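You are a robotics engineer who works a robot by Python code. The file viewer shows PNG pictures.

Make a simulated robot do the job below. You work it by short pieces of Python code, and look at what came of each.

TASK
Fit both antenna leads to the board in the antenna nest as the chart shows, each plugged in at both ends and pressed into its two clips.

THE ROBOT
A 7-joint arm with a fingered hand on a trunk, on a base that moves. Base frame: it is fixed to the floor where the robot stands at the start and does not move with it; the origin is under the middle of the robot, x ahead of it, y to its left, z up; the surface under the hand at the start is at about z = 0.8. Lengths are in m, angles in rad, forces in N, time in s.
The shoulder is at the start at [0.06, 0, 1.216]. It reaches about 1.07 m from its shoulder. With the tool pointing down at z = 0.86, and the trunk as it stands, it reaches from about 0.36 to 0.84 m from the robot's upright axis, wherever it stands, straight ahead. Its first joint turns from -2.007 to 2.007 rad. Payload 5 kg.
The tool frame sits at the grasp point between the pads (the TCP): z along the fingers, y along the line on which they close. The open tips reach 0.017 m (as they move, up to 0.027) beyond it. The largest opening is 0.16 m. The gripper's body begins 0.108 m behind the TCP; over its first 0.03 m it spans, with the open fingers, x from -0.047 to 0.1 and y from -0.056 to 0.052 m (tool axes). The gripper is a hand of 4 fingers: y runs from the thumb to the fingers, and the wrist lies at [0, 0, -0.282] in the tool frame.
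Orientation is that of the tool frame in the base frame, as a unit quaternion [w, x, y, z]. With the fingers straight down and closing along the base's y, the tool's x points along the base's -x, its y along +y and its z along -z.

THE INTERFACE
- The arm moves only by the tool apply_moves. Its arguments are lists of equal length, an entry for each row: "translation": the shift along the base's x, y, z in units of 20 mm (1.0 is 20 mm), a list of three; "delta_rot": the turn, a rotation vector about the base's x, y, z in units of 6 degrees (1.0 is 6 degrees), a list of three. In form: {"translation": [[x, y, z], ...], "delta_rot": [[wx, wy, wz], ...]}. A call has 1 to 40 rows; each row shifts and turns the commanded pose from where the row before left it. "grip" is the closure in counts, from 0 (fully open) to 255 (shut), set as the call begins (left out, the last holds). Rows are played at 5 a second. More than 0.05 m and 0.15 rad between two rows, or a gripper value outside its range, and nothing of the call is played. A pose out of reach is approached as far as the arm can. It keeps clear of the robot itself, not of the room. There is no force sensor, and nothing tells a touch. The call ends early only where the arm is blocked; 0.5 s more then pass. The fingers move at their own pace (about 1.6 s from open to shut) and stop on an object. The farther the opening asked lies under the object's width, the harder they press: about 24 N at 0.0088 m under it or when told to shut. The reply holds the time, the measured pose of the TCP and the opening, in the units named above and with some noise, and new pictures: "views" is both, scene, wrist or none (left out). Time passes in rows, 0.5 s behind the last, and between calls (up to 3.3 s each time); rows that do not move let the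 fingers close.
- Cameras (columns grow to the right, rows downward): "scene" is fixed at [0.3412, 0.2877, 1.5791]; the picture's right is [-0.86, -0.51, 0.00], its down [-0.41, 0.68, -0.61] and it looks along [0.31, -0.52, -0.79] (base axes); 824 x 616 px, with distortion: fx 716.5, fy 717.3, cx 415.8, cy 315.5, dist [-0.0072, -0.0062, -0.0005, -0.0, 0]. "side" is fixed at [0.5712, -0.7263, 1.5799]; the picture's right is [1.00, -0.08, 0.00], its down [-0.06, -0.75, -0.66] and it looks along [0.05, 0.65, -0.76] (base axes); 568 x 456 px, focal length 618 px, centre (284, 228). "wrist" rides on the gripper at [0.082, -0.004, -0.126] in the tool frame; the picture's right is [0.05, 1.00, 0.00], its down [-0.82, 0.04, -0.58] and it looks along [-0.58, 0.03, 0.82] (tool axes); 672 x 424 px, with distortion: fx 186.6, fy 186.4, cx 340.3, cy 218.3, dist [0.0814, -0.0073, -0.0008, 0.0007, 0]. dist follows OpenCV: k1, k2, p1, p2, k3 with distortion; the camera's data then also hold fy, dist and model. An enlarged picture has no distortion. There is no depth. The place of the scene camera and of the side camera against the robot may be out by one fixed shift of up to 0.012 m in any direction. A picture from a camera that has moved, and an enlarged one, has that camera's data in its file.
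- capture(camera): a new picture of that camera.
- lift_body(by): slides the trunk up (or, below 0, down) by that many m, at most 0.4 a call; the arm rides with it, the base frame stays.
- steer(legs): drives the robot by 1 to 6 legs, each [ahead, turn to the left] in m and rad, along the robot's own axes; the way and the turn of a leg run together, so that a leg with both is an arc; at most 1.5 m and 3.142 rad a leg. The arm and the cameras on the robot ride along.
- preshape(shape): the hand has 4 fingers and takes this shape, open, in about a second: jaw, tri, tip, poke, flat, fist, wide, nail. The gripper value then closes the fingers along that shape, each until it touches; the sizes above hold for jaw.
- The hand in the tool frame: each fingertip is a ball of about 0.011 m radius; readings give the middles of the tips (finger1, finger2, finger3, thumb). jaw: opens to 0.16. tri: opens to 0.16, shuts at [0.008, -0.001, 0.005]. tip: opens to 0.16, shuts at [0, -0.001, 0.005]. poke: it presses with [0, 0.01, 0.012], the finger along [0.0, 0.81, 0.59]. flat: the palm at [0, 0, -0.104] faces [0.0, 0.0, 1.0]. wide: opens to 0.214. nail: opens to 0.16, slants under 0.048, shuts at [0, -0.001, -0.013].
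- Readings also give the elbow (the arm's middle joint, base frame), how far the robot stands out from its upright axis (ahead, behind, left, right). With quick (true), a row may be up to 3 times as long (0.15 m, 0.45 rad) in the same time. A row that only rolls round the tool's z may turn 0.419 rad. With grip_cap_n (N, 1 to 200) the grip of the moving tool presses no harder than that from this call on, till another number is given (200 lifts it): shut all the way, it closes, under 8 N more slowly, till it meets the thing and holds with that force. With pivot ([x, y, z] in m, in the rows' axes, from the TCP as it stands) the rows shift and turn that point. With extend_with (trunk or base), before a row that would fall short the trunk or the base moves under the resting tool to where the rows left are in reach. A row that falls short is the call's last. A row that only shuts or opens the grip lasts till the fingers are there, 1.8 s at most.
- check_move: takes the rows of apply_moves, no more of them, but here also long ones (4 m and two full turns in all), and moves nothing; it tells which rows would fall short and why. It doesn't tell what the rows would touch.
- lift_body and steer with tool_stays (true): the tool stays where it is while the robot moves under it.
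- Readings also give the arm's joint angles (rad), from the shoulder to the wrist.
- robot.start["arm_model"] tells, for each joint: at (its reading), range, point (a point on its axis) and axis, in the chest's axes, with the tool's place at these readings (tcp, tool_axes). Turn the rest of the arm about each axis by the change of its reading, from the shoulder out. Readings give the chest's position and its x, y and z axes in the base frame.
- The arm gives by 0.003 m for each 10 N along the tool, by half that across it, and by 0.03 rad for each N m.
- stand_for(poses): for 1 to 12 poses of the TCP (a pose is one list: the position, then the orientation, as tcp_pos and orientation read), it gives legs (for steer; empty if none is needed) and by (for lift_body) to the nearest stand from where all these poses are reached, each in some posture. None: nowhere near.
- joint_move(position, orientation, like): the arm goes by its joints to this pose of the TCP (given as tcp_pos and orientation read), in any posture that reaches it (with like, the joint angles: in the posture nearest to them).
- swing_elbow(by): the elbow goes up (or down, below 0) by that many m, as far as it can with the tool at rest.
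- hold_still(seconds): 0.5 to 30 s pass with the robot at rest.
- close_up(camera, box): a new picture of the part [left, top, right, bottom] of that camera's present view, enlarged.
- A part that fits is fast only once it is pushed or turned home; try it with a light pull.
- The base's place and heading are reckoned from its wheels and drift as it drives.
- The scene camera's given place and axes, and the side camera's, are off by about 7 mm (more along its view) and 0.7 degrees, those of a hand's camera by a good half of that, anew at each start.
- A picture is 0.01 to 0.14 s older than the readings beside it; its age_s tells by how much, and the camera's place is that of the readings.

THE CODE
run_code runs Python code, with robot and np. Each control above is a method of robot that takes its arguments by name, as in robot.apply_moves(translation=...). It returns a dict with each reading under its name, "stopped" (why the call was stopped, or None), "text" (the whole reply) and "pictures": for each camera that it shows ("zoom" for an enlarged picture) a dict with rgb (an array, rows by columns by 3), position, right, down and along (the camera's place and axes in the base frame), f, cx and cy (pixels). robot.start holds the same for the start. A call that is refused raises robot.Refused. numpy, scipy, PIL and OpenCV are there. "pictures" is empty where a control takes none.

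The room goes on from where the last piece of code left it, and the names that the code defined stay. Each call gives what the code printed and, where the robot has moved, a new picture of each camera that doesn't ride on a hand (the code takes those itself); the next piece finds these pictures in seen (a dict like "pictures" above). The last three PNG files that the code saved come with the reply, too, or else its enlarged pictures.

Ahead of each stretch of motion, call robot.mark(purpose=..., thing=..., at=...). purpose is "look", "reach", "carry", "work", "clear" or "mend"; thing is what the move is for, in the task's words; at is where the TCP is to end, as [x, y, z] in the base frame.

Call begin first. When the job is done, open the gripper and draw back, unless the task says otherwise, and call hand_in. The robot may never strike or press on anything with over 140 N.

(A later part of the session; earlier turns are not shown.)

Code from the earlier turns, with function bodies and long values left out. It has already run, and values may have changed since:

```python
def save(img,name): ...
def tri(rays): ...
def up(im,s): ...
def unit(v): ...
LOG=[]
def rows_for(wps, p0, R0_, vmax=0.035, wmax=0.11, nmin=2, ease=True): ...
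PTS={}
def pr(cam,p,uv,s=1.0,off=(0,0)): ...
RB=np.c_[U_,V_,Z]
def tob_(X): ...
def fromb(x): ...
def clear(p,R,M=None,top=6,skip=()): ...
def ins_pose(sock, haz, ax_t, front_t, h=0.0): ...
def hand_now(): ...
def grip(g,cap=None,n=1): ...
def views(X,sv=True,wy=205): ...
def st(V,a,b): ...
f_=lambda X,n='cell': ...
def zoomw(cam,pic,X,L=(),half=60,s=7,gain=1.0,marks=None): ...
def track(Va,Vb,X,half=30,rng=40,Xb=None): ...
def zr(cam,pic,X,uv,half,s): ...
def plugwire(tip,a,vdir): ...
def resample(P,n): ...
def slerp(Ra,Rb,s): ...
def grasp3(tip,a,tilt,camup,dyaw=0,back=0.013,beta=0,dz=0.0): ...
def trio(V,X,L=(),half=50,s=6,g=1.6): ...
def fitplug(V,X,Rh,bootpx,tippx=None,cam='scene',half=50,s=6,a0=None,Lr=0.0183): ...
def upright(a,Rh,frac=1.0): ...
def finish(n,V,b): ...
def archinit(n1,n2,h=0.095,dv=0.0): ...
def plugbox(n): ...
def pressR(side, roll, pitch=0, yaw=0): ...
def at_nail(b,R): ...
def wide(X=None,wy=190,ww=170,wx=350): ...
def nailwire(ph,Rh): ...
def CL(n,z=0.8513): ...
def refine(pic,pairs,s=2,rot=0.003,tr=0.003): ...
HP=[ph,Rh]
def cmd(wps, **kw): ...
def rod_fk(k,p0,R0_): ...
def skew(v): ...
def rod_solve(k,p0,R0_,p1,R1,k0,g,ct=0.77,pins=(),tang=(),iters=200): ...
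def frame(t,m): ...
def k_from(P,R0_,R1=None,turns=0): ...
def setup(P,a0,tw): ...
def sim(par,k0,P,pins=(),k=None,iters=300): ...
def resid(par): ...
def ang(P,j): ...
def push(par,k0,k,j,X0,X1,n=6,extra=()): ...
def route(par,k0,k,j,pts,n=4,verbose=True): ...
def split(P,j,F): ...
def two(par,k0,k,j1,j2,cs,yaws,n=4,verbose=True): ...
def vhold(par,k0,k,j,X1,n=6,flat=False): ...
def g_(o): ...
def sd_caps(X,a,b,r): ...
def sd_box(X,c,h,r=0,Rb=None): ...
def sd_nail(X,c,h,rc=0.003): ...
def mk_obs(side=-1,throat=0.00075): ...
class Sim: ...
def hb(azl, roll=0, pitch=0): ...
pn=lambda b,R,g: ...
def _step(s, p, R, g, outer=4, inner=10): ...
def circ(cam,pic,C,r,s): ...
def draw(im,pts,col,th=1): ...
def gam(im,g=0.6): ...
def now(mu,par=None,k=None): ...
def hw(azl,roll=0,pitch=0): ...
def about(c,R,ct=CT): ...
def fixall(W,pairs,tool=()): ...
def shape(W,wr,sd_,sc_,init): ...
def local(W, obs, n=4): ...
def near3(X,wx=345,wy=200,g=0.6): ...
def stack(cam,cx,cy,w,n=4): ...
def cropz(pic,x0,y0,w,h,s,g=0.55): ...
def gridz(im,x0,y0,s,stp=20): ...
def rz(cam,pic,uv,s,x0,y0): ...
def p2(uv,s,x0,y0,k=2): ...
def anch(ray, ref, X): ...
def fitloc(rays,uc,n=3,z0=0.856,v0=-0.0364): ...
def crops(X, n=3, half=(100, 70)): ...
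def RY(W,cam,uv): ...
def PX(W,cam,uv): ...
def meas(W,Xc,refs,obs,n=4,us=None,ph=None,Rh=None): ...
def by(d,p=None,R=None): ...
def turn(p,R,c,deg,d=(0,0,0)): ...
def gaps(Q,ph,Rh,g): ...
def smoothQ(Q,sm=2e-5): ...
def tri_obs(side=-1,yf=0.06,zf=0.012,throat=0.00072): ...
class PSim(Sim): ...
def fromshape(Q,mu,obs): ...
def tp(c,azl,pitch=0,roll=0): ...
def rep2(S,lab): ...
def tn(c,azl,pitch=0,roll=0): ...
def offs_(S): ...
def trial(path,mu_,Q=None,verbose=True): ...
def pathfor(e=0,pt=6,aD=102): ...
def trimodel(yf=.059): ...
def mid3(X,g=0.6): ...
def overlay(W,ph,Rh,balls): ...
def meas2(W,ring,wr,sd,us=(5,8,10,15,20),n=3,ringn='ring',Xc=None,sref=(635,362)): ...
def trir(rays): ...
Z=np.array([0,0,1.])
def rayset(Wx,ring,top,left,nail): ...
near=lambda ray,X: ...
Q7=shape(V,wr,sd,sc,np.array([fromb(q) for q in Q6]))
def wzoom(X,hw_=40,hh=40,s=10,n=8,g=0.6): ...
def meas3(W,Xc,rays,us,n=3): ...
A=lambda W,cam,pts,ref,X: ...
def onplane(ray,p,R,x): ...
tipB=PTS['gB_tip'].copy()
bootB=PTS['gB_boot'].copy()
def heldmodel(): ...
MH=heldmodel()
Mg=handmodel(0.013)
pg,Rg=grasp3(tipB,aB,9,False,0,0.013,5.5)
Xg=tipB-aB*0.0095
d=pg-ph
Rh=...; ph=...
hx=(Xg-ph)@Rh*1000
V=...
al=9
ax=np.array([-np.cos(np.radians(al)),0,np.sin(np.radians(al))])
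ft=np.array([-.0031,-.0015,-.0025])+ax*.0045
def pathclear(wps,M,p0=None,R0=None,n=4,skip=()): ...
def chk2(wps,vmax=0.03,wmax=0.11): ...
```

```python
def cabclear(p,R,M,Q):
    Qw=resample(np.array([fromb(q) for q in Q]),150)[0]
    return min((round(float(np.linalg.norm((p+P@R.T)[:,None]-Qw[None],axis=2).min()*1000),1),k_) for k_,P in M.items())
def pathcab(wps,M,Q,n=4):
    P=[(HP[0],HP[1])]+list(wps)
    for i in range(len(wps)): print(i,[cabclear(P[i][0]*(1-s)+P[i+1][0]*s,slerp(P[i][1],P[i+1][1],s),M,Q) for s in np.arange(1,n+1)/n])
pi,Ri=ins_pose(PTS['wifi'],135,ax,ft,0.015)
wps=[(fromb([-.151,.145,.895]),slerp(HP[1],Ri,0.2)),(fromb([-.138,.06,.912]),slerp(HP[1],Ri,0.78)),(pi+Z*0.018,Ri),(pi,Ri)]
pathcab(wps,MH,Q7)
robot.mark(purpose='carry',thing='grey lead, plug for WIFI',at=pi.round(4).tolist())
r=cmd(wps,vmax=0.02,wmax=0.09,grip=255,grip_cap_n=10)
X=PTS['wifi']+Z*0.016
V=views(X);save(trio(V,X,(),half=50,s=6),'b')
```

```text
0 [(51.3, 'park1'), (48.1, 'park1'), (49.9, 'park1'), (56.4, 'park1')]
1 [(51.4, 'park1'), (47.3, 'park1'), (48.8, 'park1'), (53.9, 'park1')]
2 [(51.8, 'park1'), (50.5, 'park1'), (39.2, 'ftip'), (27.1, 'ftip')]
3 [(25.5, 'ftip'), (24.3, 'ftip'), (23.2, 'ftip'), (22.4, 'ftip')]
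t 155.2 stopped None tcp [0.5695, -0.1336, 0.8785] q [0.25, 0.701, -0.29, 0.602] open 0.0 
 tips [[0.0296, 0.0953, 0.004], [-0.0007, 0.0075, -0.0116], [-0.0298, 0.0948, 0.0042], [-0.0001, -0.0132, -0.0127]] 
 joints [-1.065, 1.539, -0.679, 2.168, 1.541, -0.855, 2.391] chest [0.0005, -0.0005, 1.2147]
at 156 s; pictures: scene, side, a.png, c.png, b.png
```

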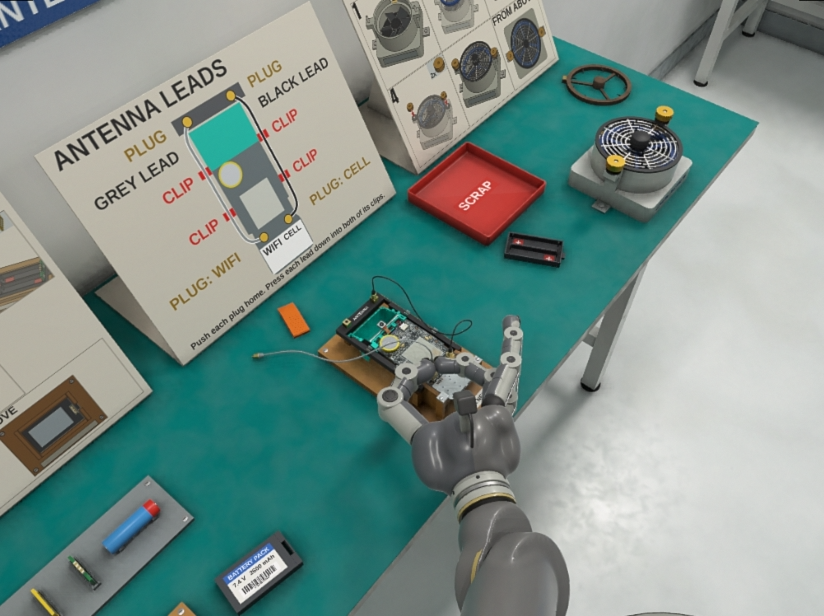

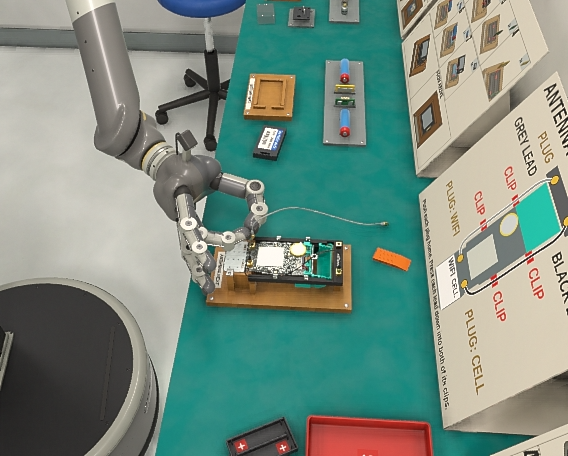

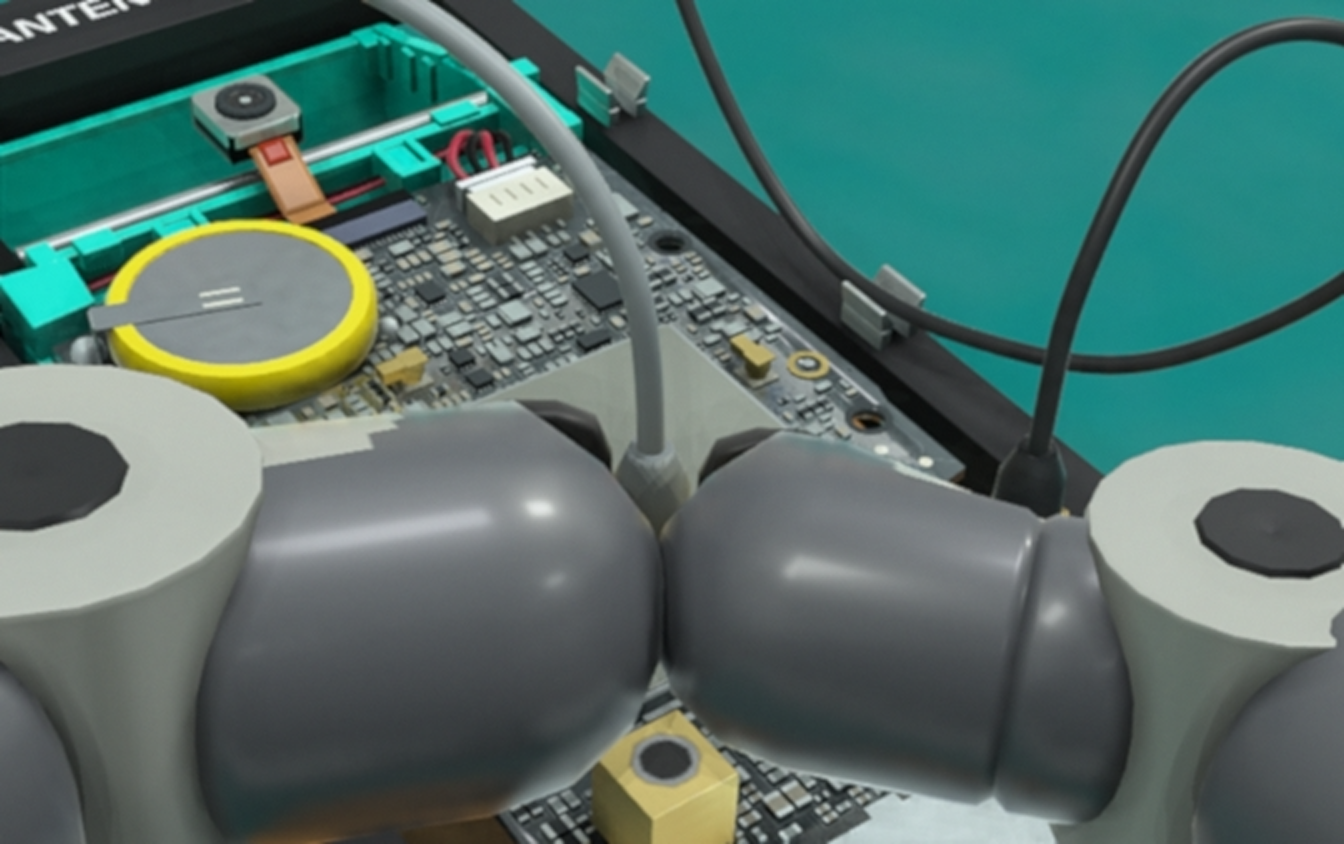

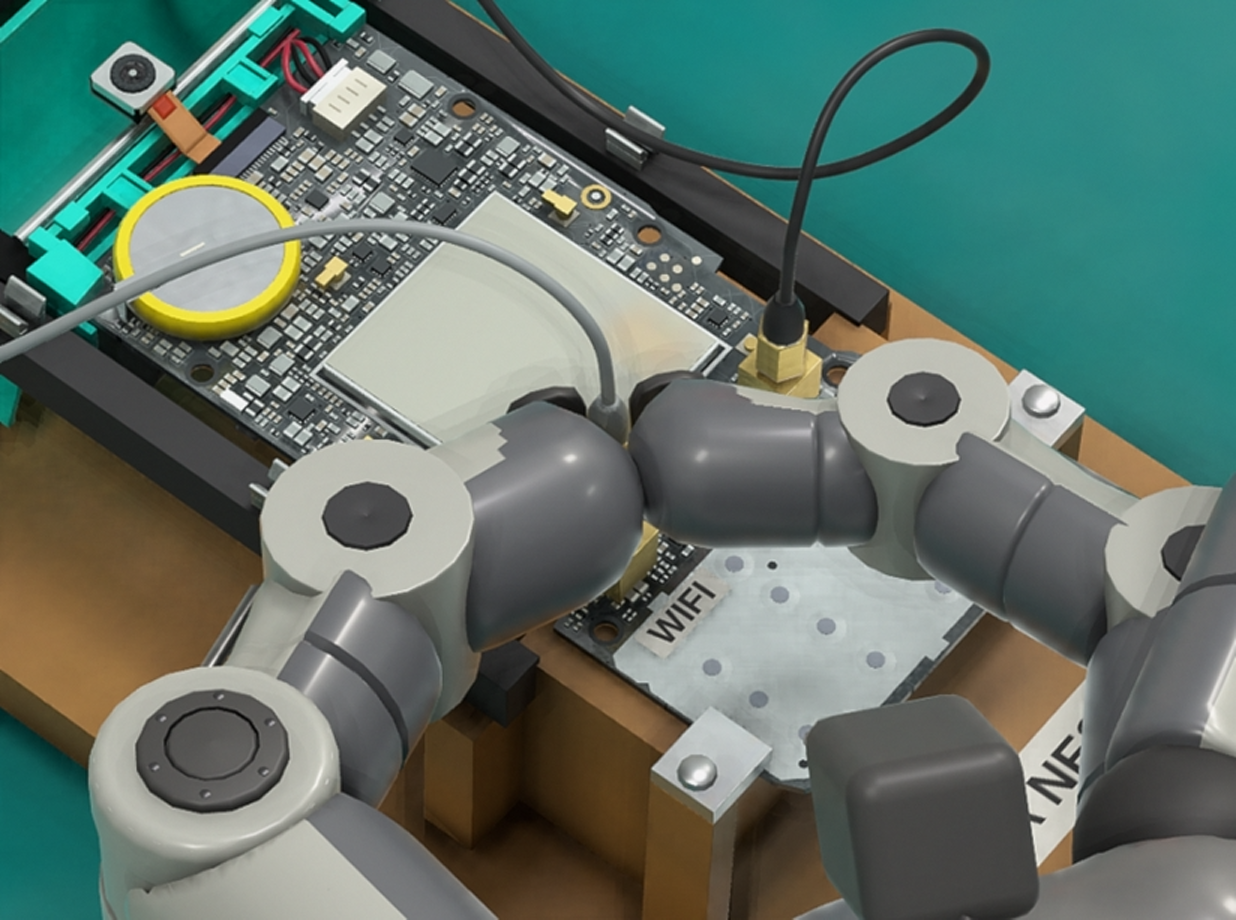

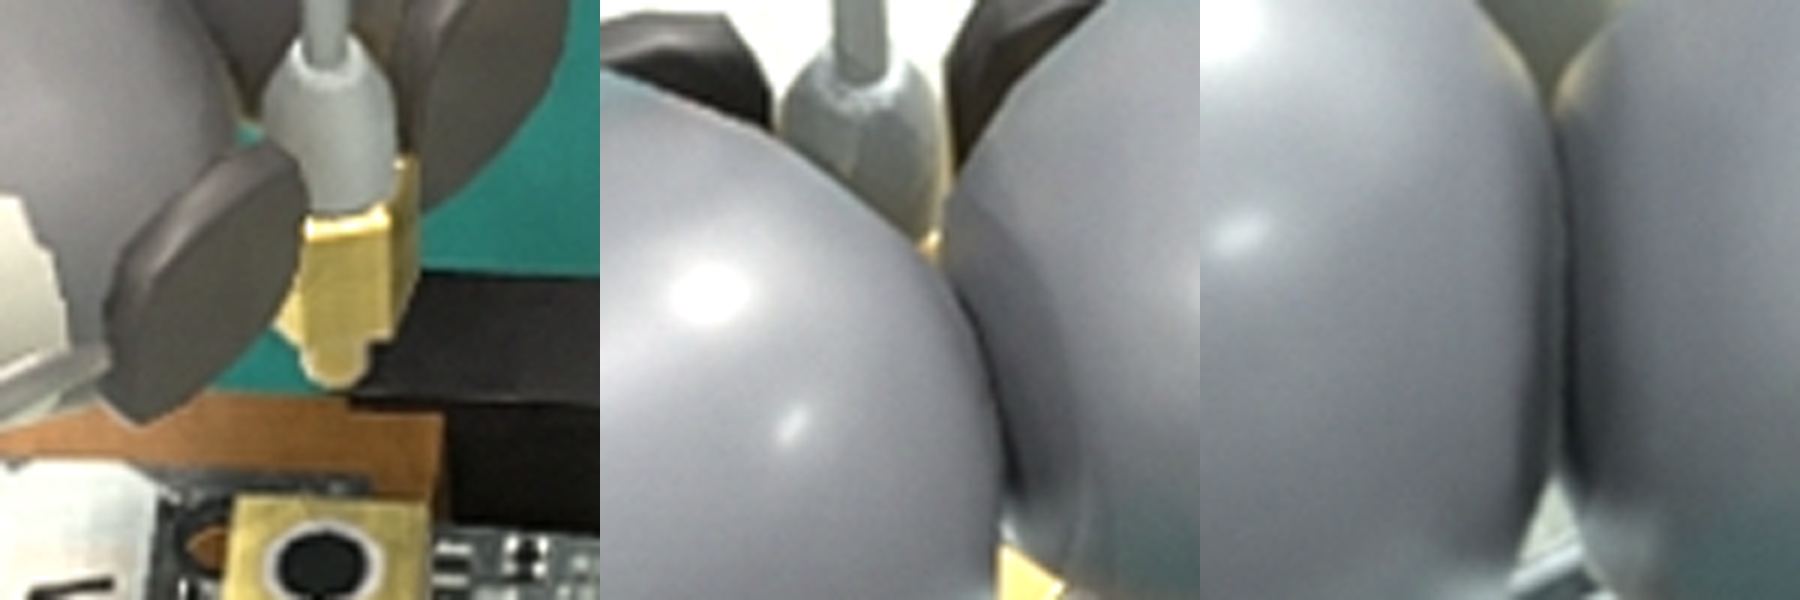

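```python
ph,Rh=fixall(V,[(PTS['wifi'],(665,759)),(PTS['ring'],(809,364)),(PTS['cam'],(245,99)),(CL('clipB2'),(884,291)),(CL('clipB1'),(612,74))])
b,a,tip=fitplug(V,X,Rh,{'side':(325,60),'scene':(260,76)},(334,360),cam='side')
print('boot',f_(b,'wifi'),'tip',f_(tip,'wifi'),'axis',(RB.T@a).round(3),'in tool',(a@Rh).round(3),((b-ph)@Rh*1000).round(1))
b2,e=tri([zr('side',V['side'],X,(325,60),50,6),pr('wrist',V['fix'],(650,456),2)]);print(f_(b2,'wifi'),e)
th=np.linspace(0,6.3,30);hole=PTS['wifi']+.0016*np.c_[np.cos(th),np.sin(th),0*th]
save(trio(V,X,plugwire(tip,a,Rh[:,1])+[hole],half=60,s=5),'a')
```

```text
hand fix mm [0.7  2.62 1.1 ] [ 1.2 -0.   0.1 -0.6 -0.6  0.2  0.  -0.  -0.7  0.5]
hand - HP (board mm) [1.28 0.88 0.59]
boot miss mm [0.07 0.07]
res [-0.1  0.   0.   0.2  0.1]
boot [ 1.06  1.45 29.39] tip [ 0.73  1.53 10.57] axis [-0.018  0.004 -1.   ] in tool [-0.991  0.005  0.135] [ 6.  -1.8 -4.4]
[ 1.17  1.85 29.07] [0.00010564600716609278, 0.00010564600716627976]
at 156 s; pictures: a.png
```

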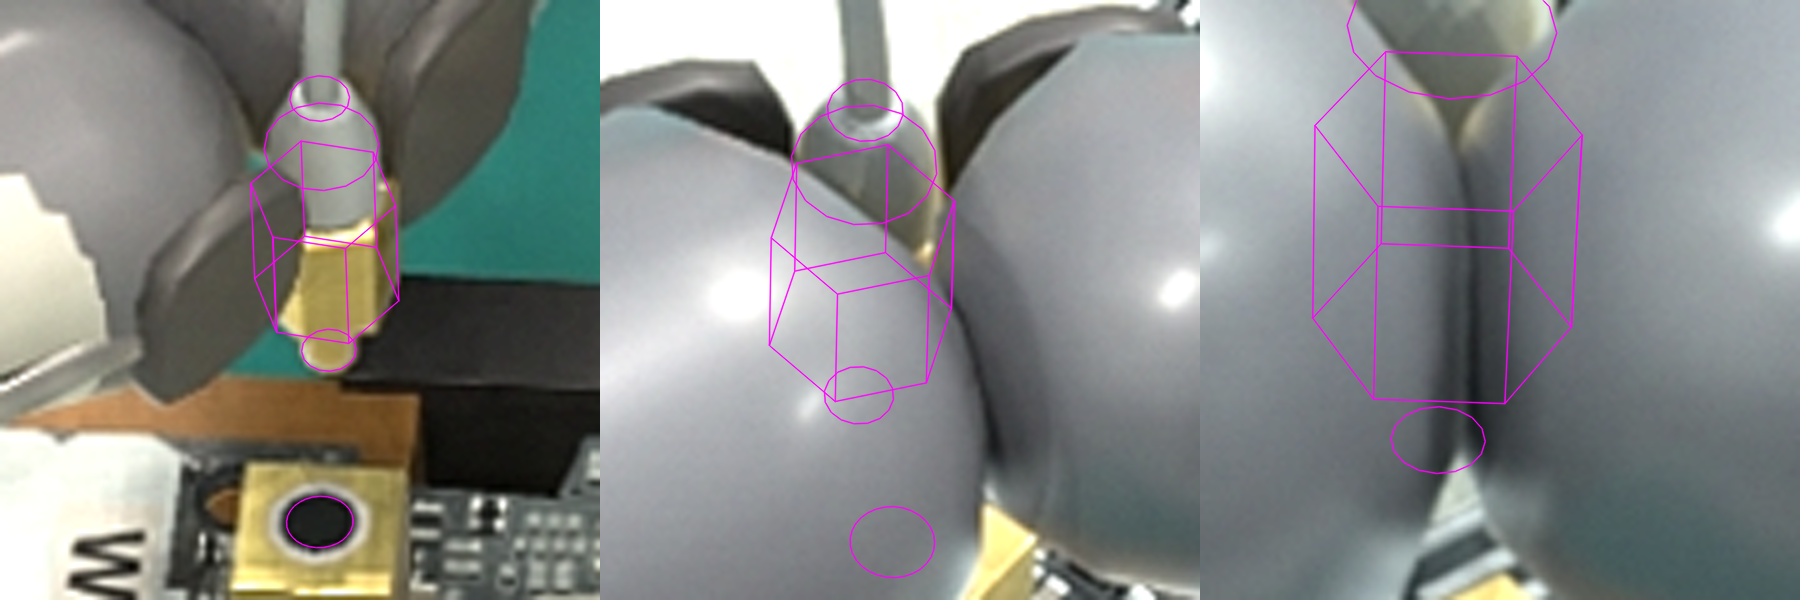

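```python
tt=(tip-ph)@Rh;R2=upright(a,Rh)
p2_=PTS['wifi']+Z*0.0016-R2@tt
print(clear(p2_-Z*0.0068,R2,MH,top=6))
r=cmd([(HP[0]+p2_-ph,R2@Rh.T@HP[1])],vmax=0.004)
X=PTS['wifi']+Z*0.010;Vo=V;V=views(X,sv=False)
bp=p2_+R2@((b-ph)@Rh);bn=track(Vo,V,b,8,25,bp);print('boot',f_(bn,'wifi'))
save(trio(V,X,[hole],half=50,s=6),'a')
```

```text
[(0.7, 'tnail', 'wifi'), (2.4, 'fdip', 'board'), (2.4, 'ttip', 'wifi'), (3.1, 'ftip', 'wifi'), (3.4, 'fnail', 'wifi'), (5.8, 'tdip', 'railG')]
t 156.9 stopped None tcp [0.5694, -0.1335, 0.8689] q [0.249, 0.698, -0.291, 0.606] open 0.0 
 tips [[0.0296, 0.0953, 0.004], [-0.0007, 0.0075, -0.0116], [-0.0298, 0.0948, 0.0042], [-0.0001, -0.0132, -0.0127]] 
 joints [-1.065, 1.571, -0.668, 2.145, 1.569, -0.864, 2.398] chest [0.0005, -0.0004, 1.2147]
boot [ 0.39  0.3  19.82]
at 157 s; pictures: scene, side, a.png
```

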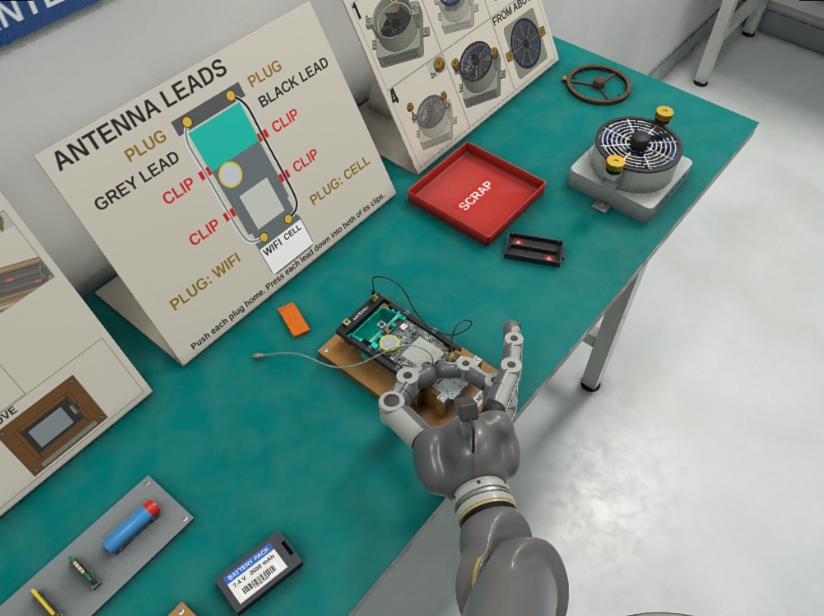

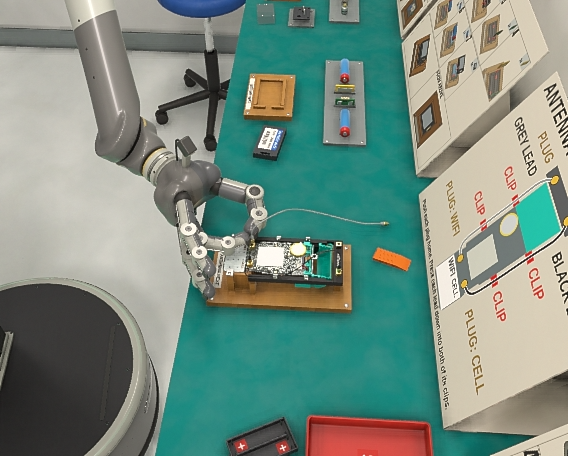

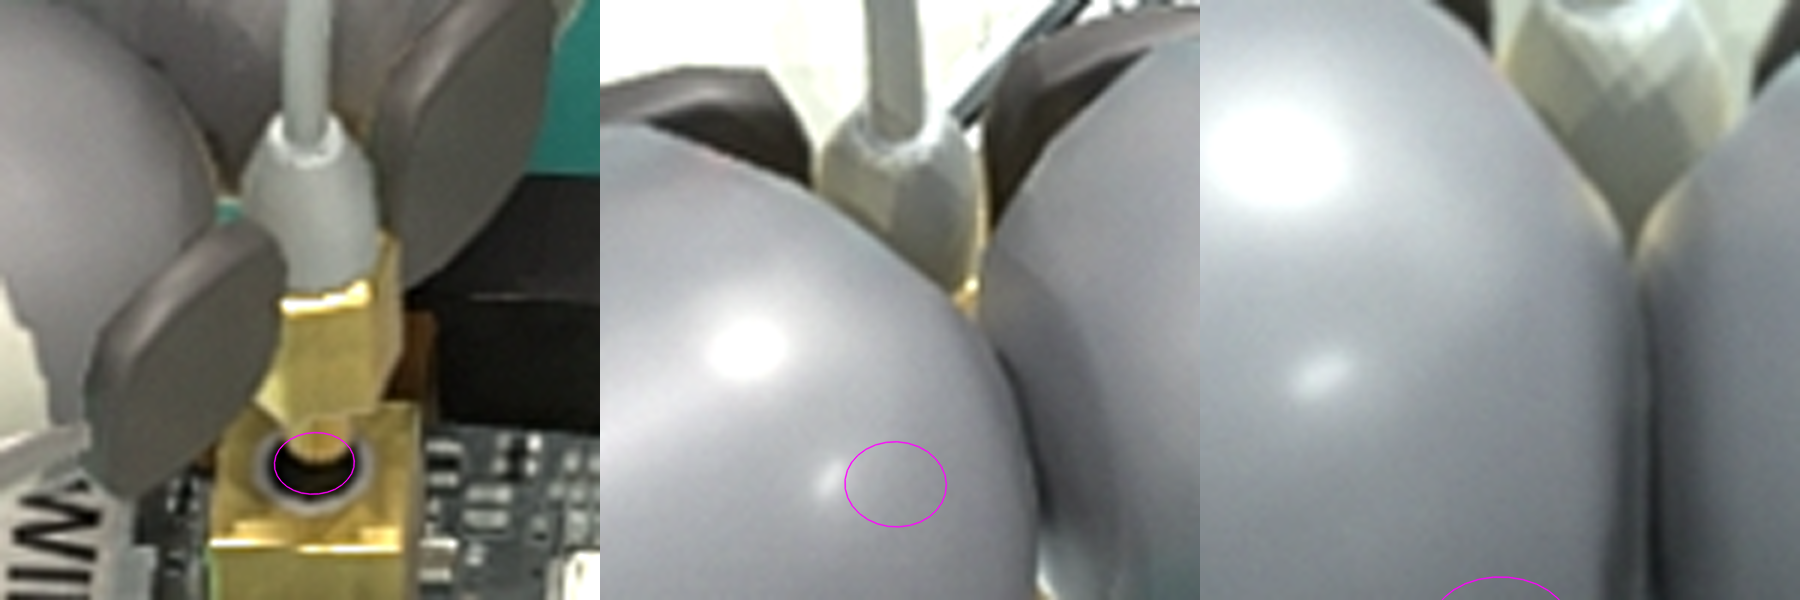

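```python
tg=by([-0.25,-0.25,-8.0])
robot.mark(purpose='work',thing='push grey plug home in WIFI',at=tg[0].round(4).tolist())
r=cmd([by([-0.25,-0.25,-1.0]),tg],vmax=0.002,grip=255,grip_cap_n=15)
Vo=V;V=views(X,sv=False);b3=track(Vo,V,bn,8,25,bn-Z*0.006);print('boot',f_(b3,'wifi'))
save(trio(V,X,(),half=50,s=6),'a')
```

```text
t 158.6 stopped None tcp [0.5688, -0.1344, 0.8621] q [0.25, 0.697, -0.292, 0.606] open 0.0 
 tips [[0.0301, 0.0936, 0.0049], [-0.0007, 0.0075, -0.0116], [-0.031, 0.094, 0.0036], [-0.0009, -0.0128, -0.0128]] 
 joints [-1.063, 1.587, -0.661, 2.131, 1.585, -0.867, 2.396] chest [0.0005, -0.0004, 1.2148]
  weak track [0.0001 0.0001] [0.98, 0.64]
boot [-0.19  0.37 13.03]
at 159 s; pictures: scene, side, a.png
```

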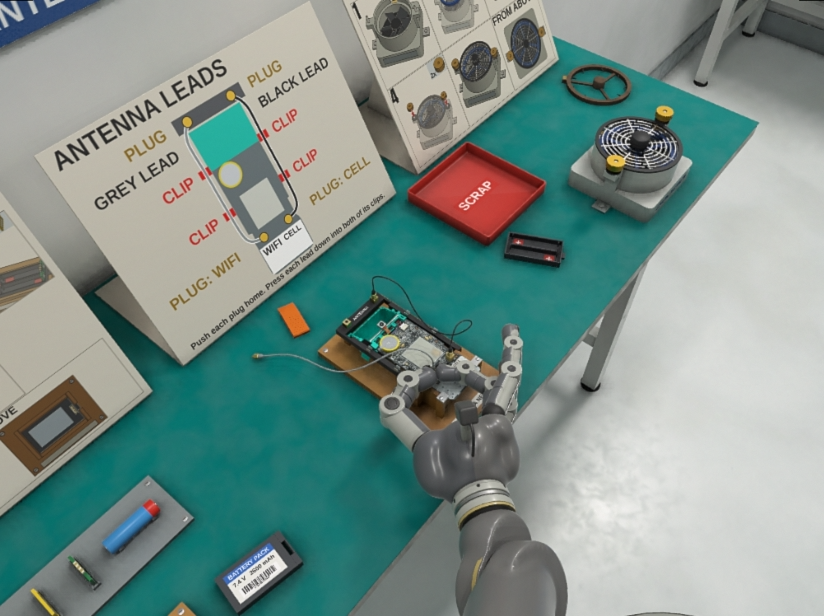

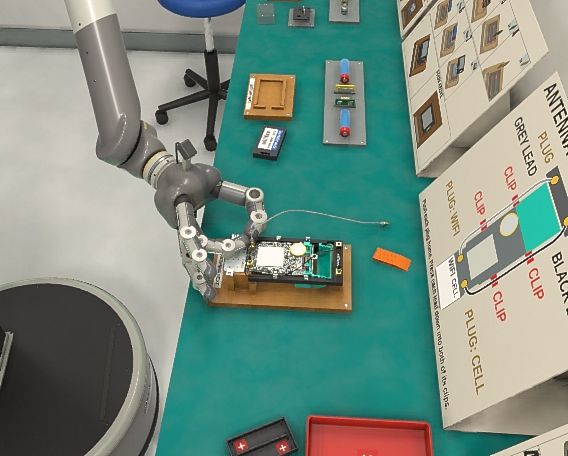

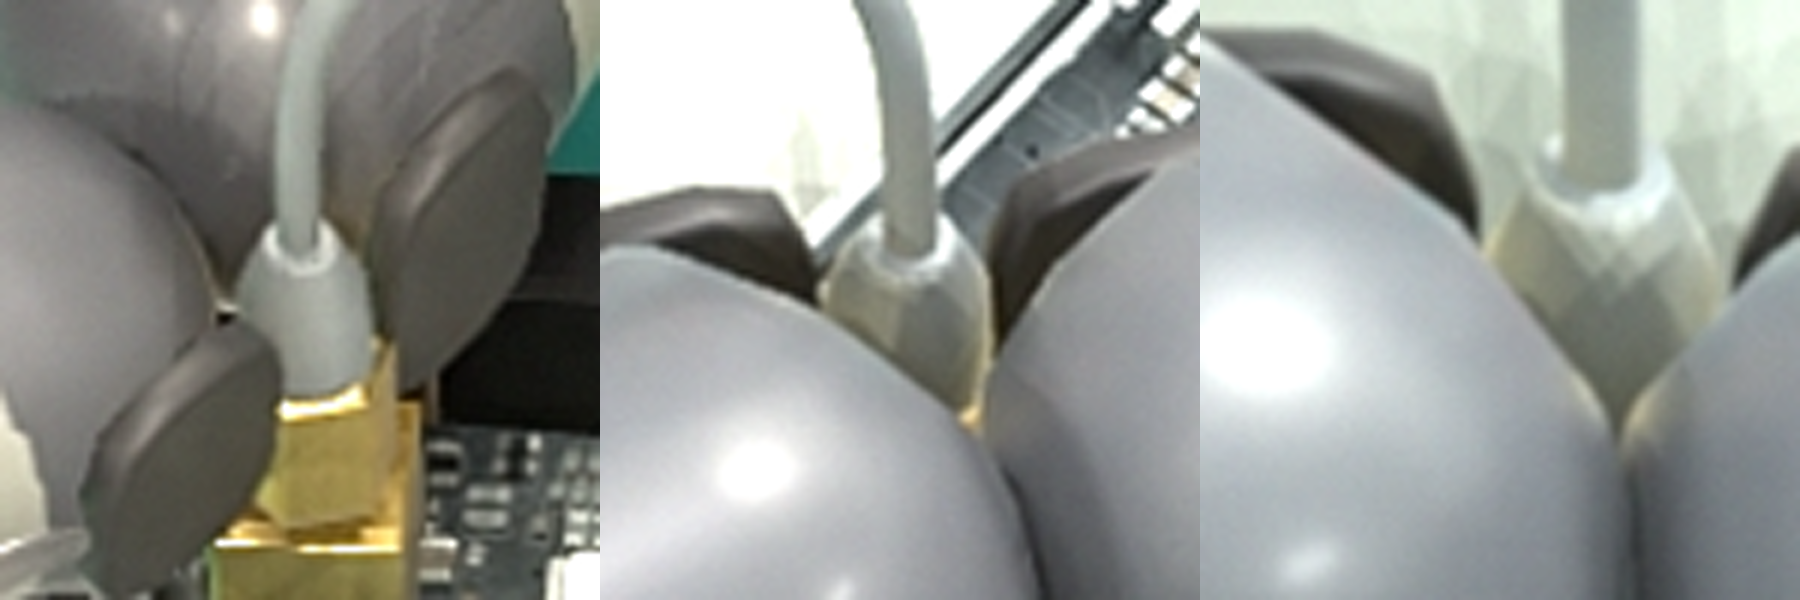

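```python
n0=len(LOG);V3,b4=finish('wifi',V,b3)
HP[0]=HP[0]+Z*(-0.0015+(0.006 if len(LOG)-n0==2 else 0))
print(len(LOG)-n0)
if len(LOG)-n0==2: print('after pull',f_(track(V,V3,b3,6,20),'wifi'))
```

```text
t 159.3 stopped None tcp [0.5688, -0.1345, 0.862] q [0.248, 0.696, -0.292, 0.607] open 0.0 
 tips [[0.0301, 0.0936, 0.0049], [-0.0007, 0.0075, -0.0116], [-0.031, 0.094, 0.0036], [-0.0009, -0.0128, -0.0128]] 
 joints [-1.063, 1.588, -0.661, 2.129, 1.588, -0.867, 2.396] chest [0.0003, -0.0003, 1.2148]
 moved [ 0.  -0.1 -0.1] asked [ 0.   0.  -1.5]
boot [-0.22  0.4  13.  ]
t 160.8 stopped None tcp [0.5678, -0.1345, 0.8654] q [0.249, 0.696, -0.292, 0.606] open 0.0 
 tips [[0.03, 0.1116, -0.0053], [-0.0007, 0.0075, -0.0116], [-0.0298, 0.1112, -0.0044], [0.0005, -0.0138, -0.0134]] 
 joints [-1.063, 1.58, -0.665, 2.138, 1.58, -0.864, 2.398] chest [0.0007, -0.0004, 1.2147]
 moved [-1.   0.   3.4] asked [0. 0. 6.]
2
after pull [-0.25  0.24 13.17]
at 161 s; pictures: scene, side, a.png
```

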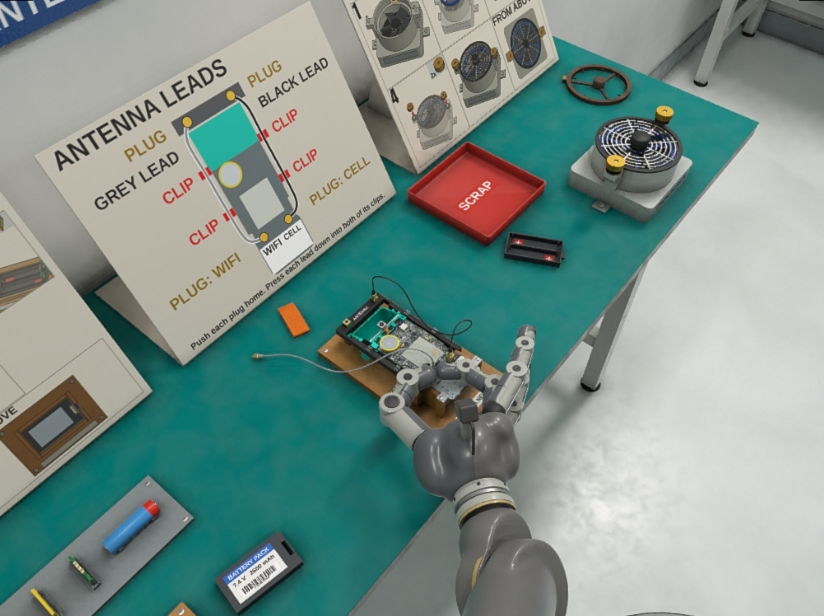

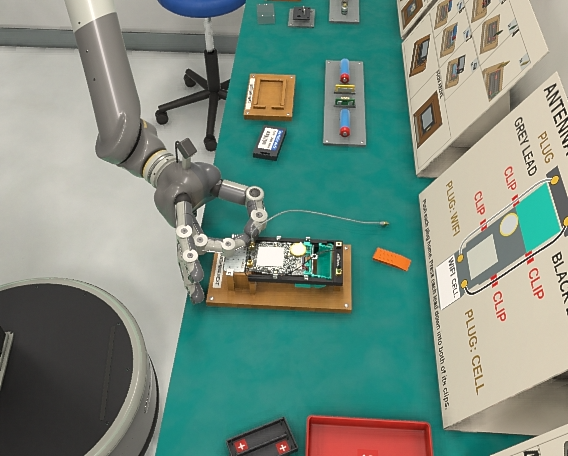

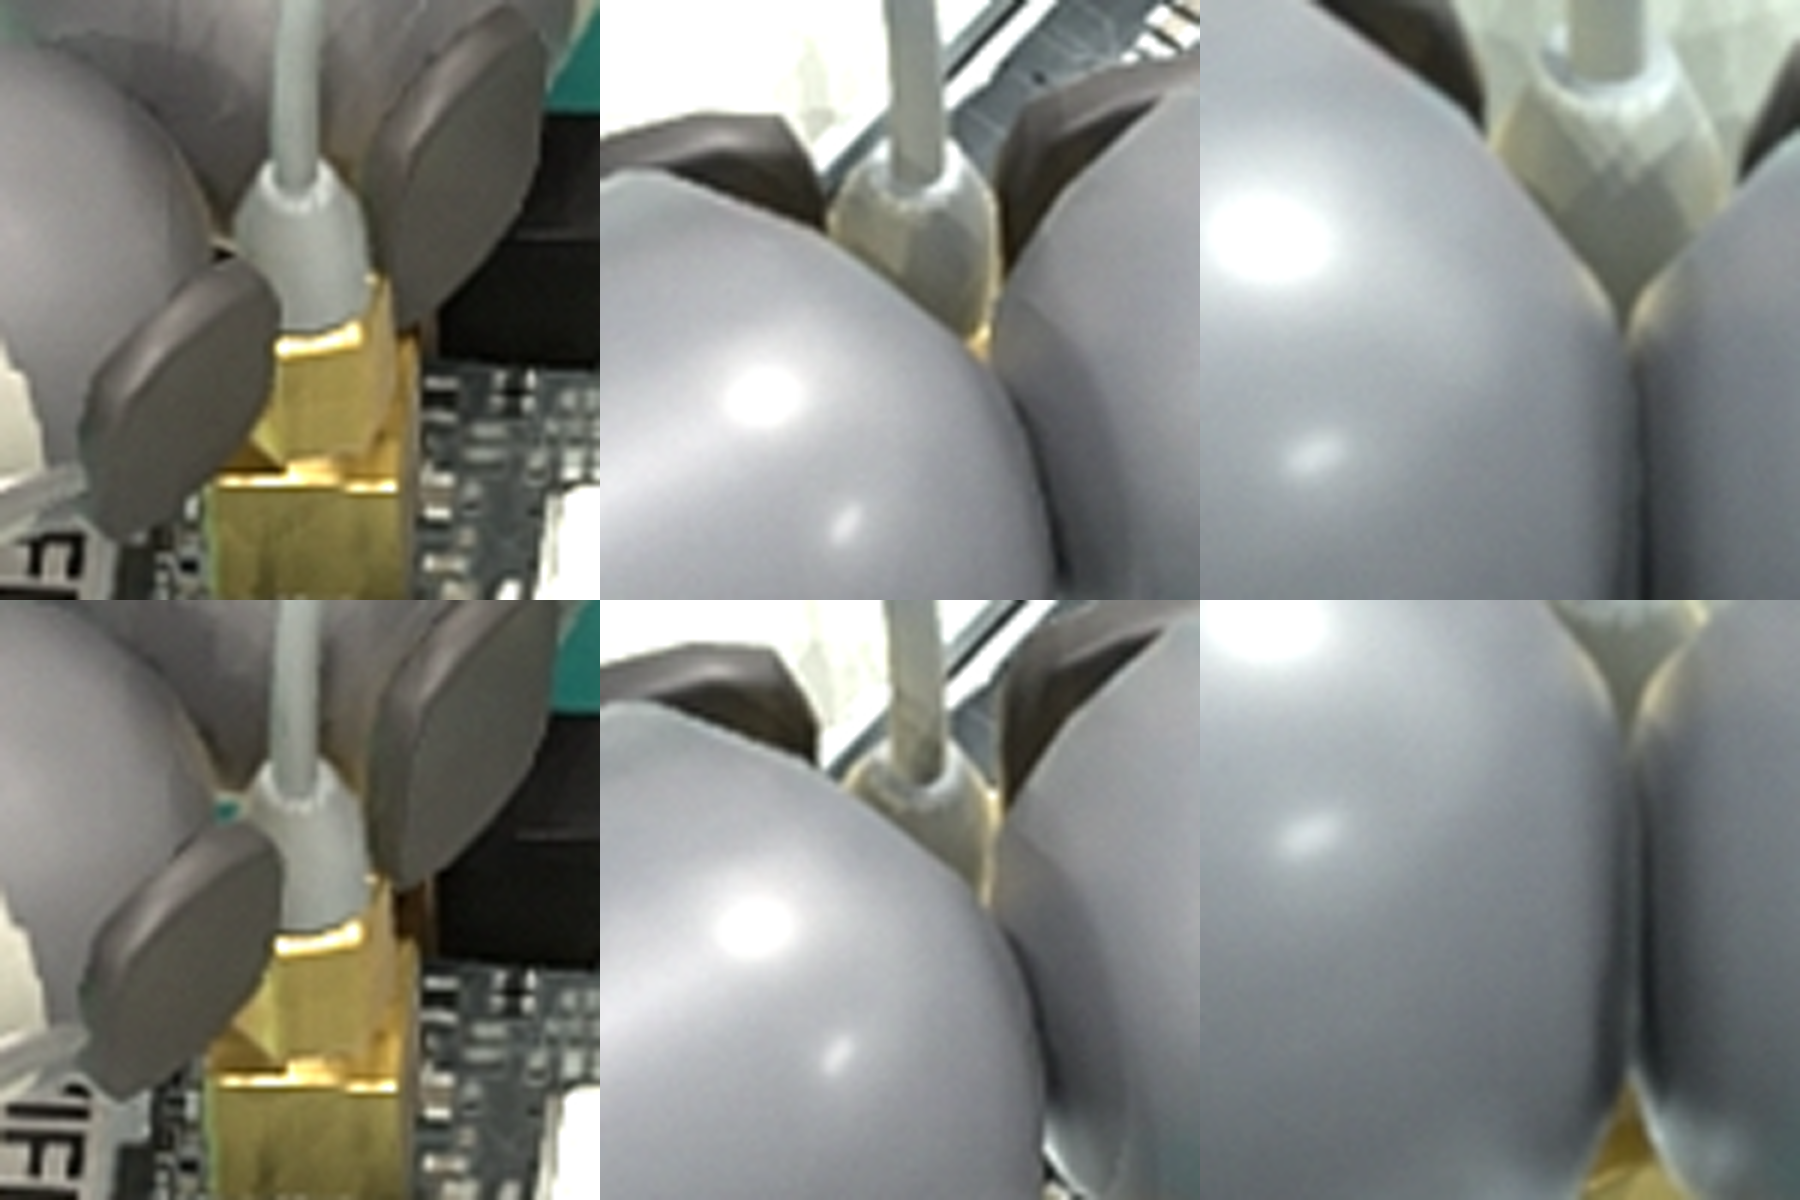

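```python
VA={'side':stack('side',380,223,90,3),'scene':stack('scene',268,353,130,3)}
save(up(VA['side']['rgb'],2),'a');save(up(VA['scene']['rgb'],1.5),'b')
```

```text
at 161 s; pictures: a.png, b.png
```

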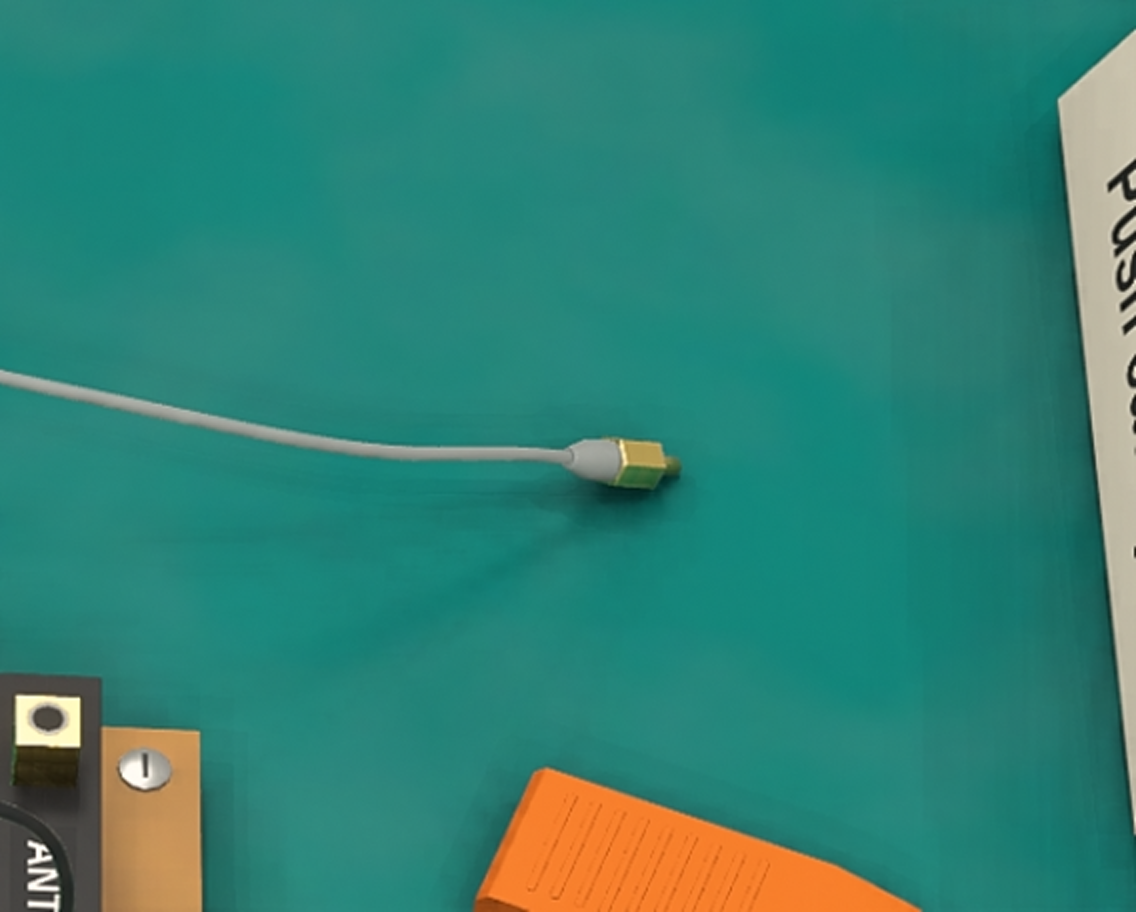

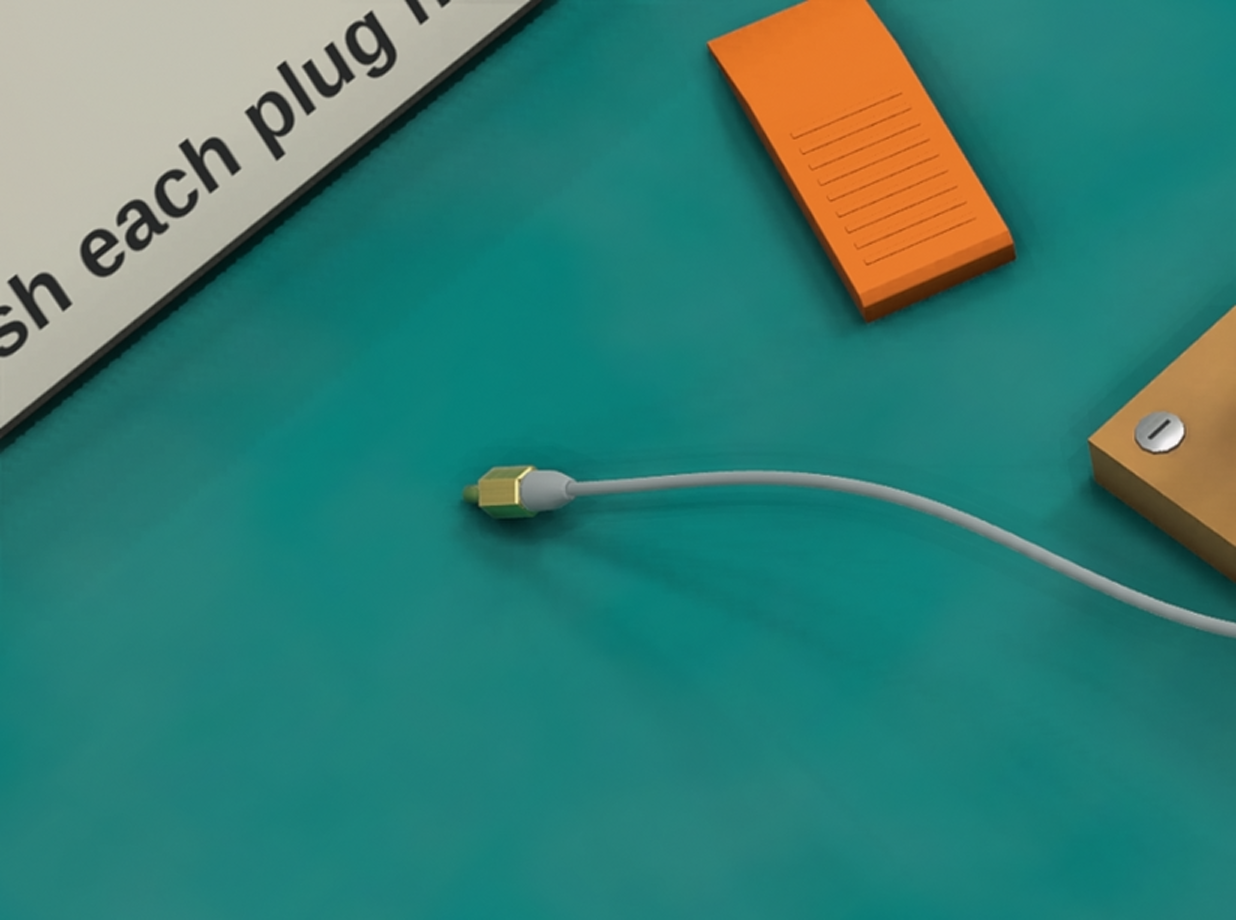

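```python
bootA=st(VA,(568,458),(570,489));tipA=st(VA,(679,467),(466,494));aA=unit(tipA-bootA);print((tob_(bootA)*1000).round(1),(tob_(tipA)*1000).round(1),np.linalg.norm(tipA-bootA),np.degrees(np.arctan2(aA[1],aA[0])),np.degrees(np.arcsin(aA[2])))
tipA=bootA+aA*0.0188
L=plugwire(tipA,aA,Z);Xa=tipA-aA*.0095
save(np.hstack([zoomw('side',VA['side'],Xa,L,50,7,1.3),zoomw('scene',VA['scene'],Xa,L,50,7,1.3)]),'a')
for tilt in(0,-8):
    pa,Ra=grasp3(tipA,aA,tilt,False,0,0.0125,0);print(tilt,(tob_(pa)*1000).round(1),clear(pa,Ra,Mg,top=6),(aA@Ra).round(2))
for haz in(70,85,100,115,130):
    for al in(18,25):
        ax=np.array([-np.cos(np.radians(al)),0,np.sin(np.radians(al))]);ft=np.array([-.003,-.0015,-.002])+ax*.0045
        p,R=ins_pose(PTS['antG'],haz,ax,ft);print(haz,al,clear(p,R,MH,top=5))
```

```text
[ 71.  112.5 810. ] [ 86.8 119.1 801.8] 0.018982337933720644 14.748644467793088 -25.844547033111184
0 [ 75.4 116.  804.5] [(5.2, 'ftip', 'table'), (5.2, 'tnail', 'table'), (5.2, 'ttip', 'table'), (5.4, 'fnail', 'table'), (5.6, 'park1', 'table'), (5.6, 'park3', 'table')] [-0.9  -0.    0.44]
-8 [ 75.2 115.9 804.9] [(1.7, 'park3', 'table'), (4.6, 'tnail', 'table'), (4.9, 'fnail', 'table'), (5.5, 'ftip', 'table'), (5.5, 'ttip', 'table'), (10.0, 'park1', 'table')] [-0.95  0.    0.31]
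70 18 [(-0.7, 'park3', 'railG'), (1.9, 'tnail', 'antG'), (2.9, 'ttip', 'antG'), (3.7, 'fnail', 'antG'), (3.7, 'ftip', 'antG')]
70 25 [(1.2, 'park3', 'railG'), (2.1, 'tnail', 'antG'), (3.4, 'ttip', 'antG'), (3.7, 'fnail', 'antG'), (4.2, 'ftip', 'antG')]
85 18 [(-18.8, 'park3', 'board'), (1.9, 'fdip', 'clipG1'), (1.9, 'tnail', 'antG'), (2.7, 'ttip', 'antG'), (3.7, 'fnail', 'antG')]
85 25 [(-15.8, 'park3', 'board'), (1.9, 'tnail', 'antG'), (3.3, 'ttip', 'antG'), (3.6, 'fdip', 'clipG1'), (3.7, 'fnail', 'antG')]
100 18 [(-19.0, 'park3', 'board'), (1.6, 'tnail', 'antG'), (2.3, 'fdip', 'coin'), (2.9, 'ttip', 'antG'), (3.6, 'fnail', 'antG')]
100 25 [(-18.9, 'park3', 'board'), (1.4, 'tnail', 'antG'), (3.2, 'ttip', 'antG'), (3.6, 'fnail', 'antG'), (4.2, 'fdip', 'coin')]
115 18 [(-19.0, 'park3', 'board'), (0.8, 'tnail', 'antG'), (2.7, 'fdip', 'coin'), (3.2, 'ttip', 'antG'), (3.3, 'fnail', 'antG')]
115 25 [(-19.0, 'park3', 'board'), (0.7, 'tnail', 'antG'), (3.5, 'fnail', 'antG'), (3.6, 'ttip', 'antG'), (4.5, 'fdip', 'teal')]
130 18 [(-18.8, 'park3', 'board'), (-1.2, 'fdip', 'camm'), (1.1, 'tnail', 'antG'), (2.7, 'fnail', 'antG'), (3.6, 'ttip', 'antG')]
130 25 [(-17.5, 'park3', 'board'), (-0.1, 'fdip', 'camm'), (1.5, 'tnail', 'antG'), (2.8, 'fnail', 'antG'), (4.0, 'ttip', 'antG')]
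at 161 s; pictures: a.png
```

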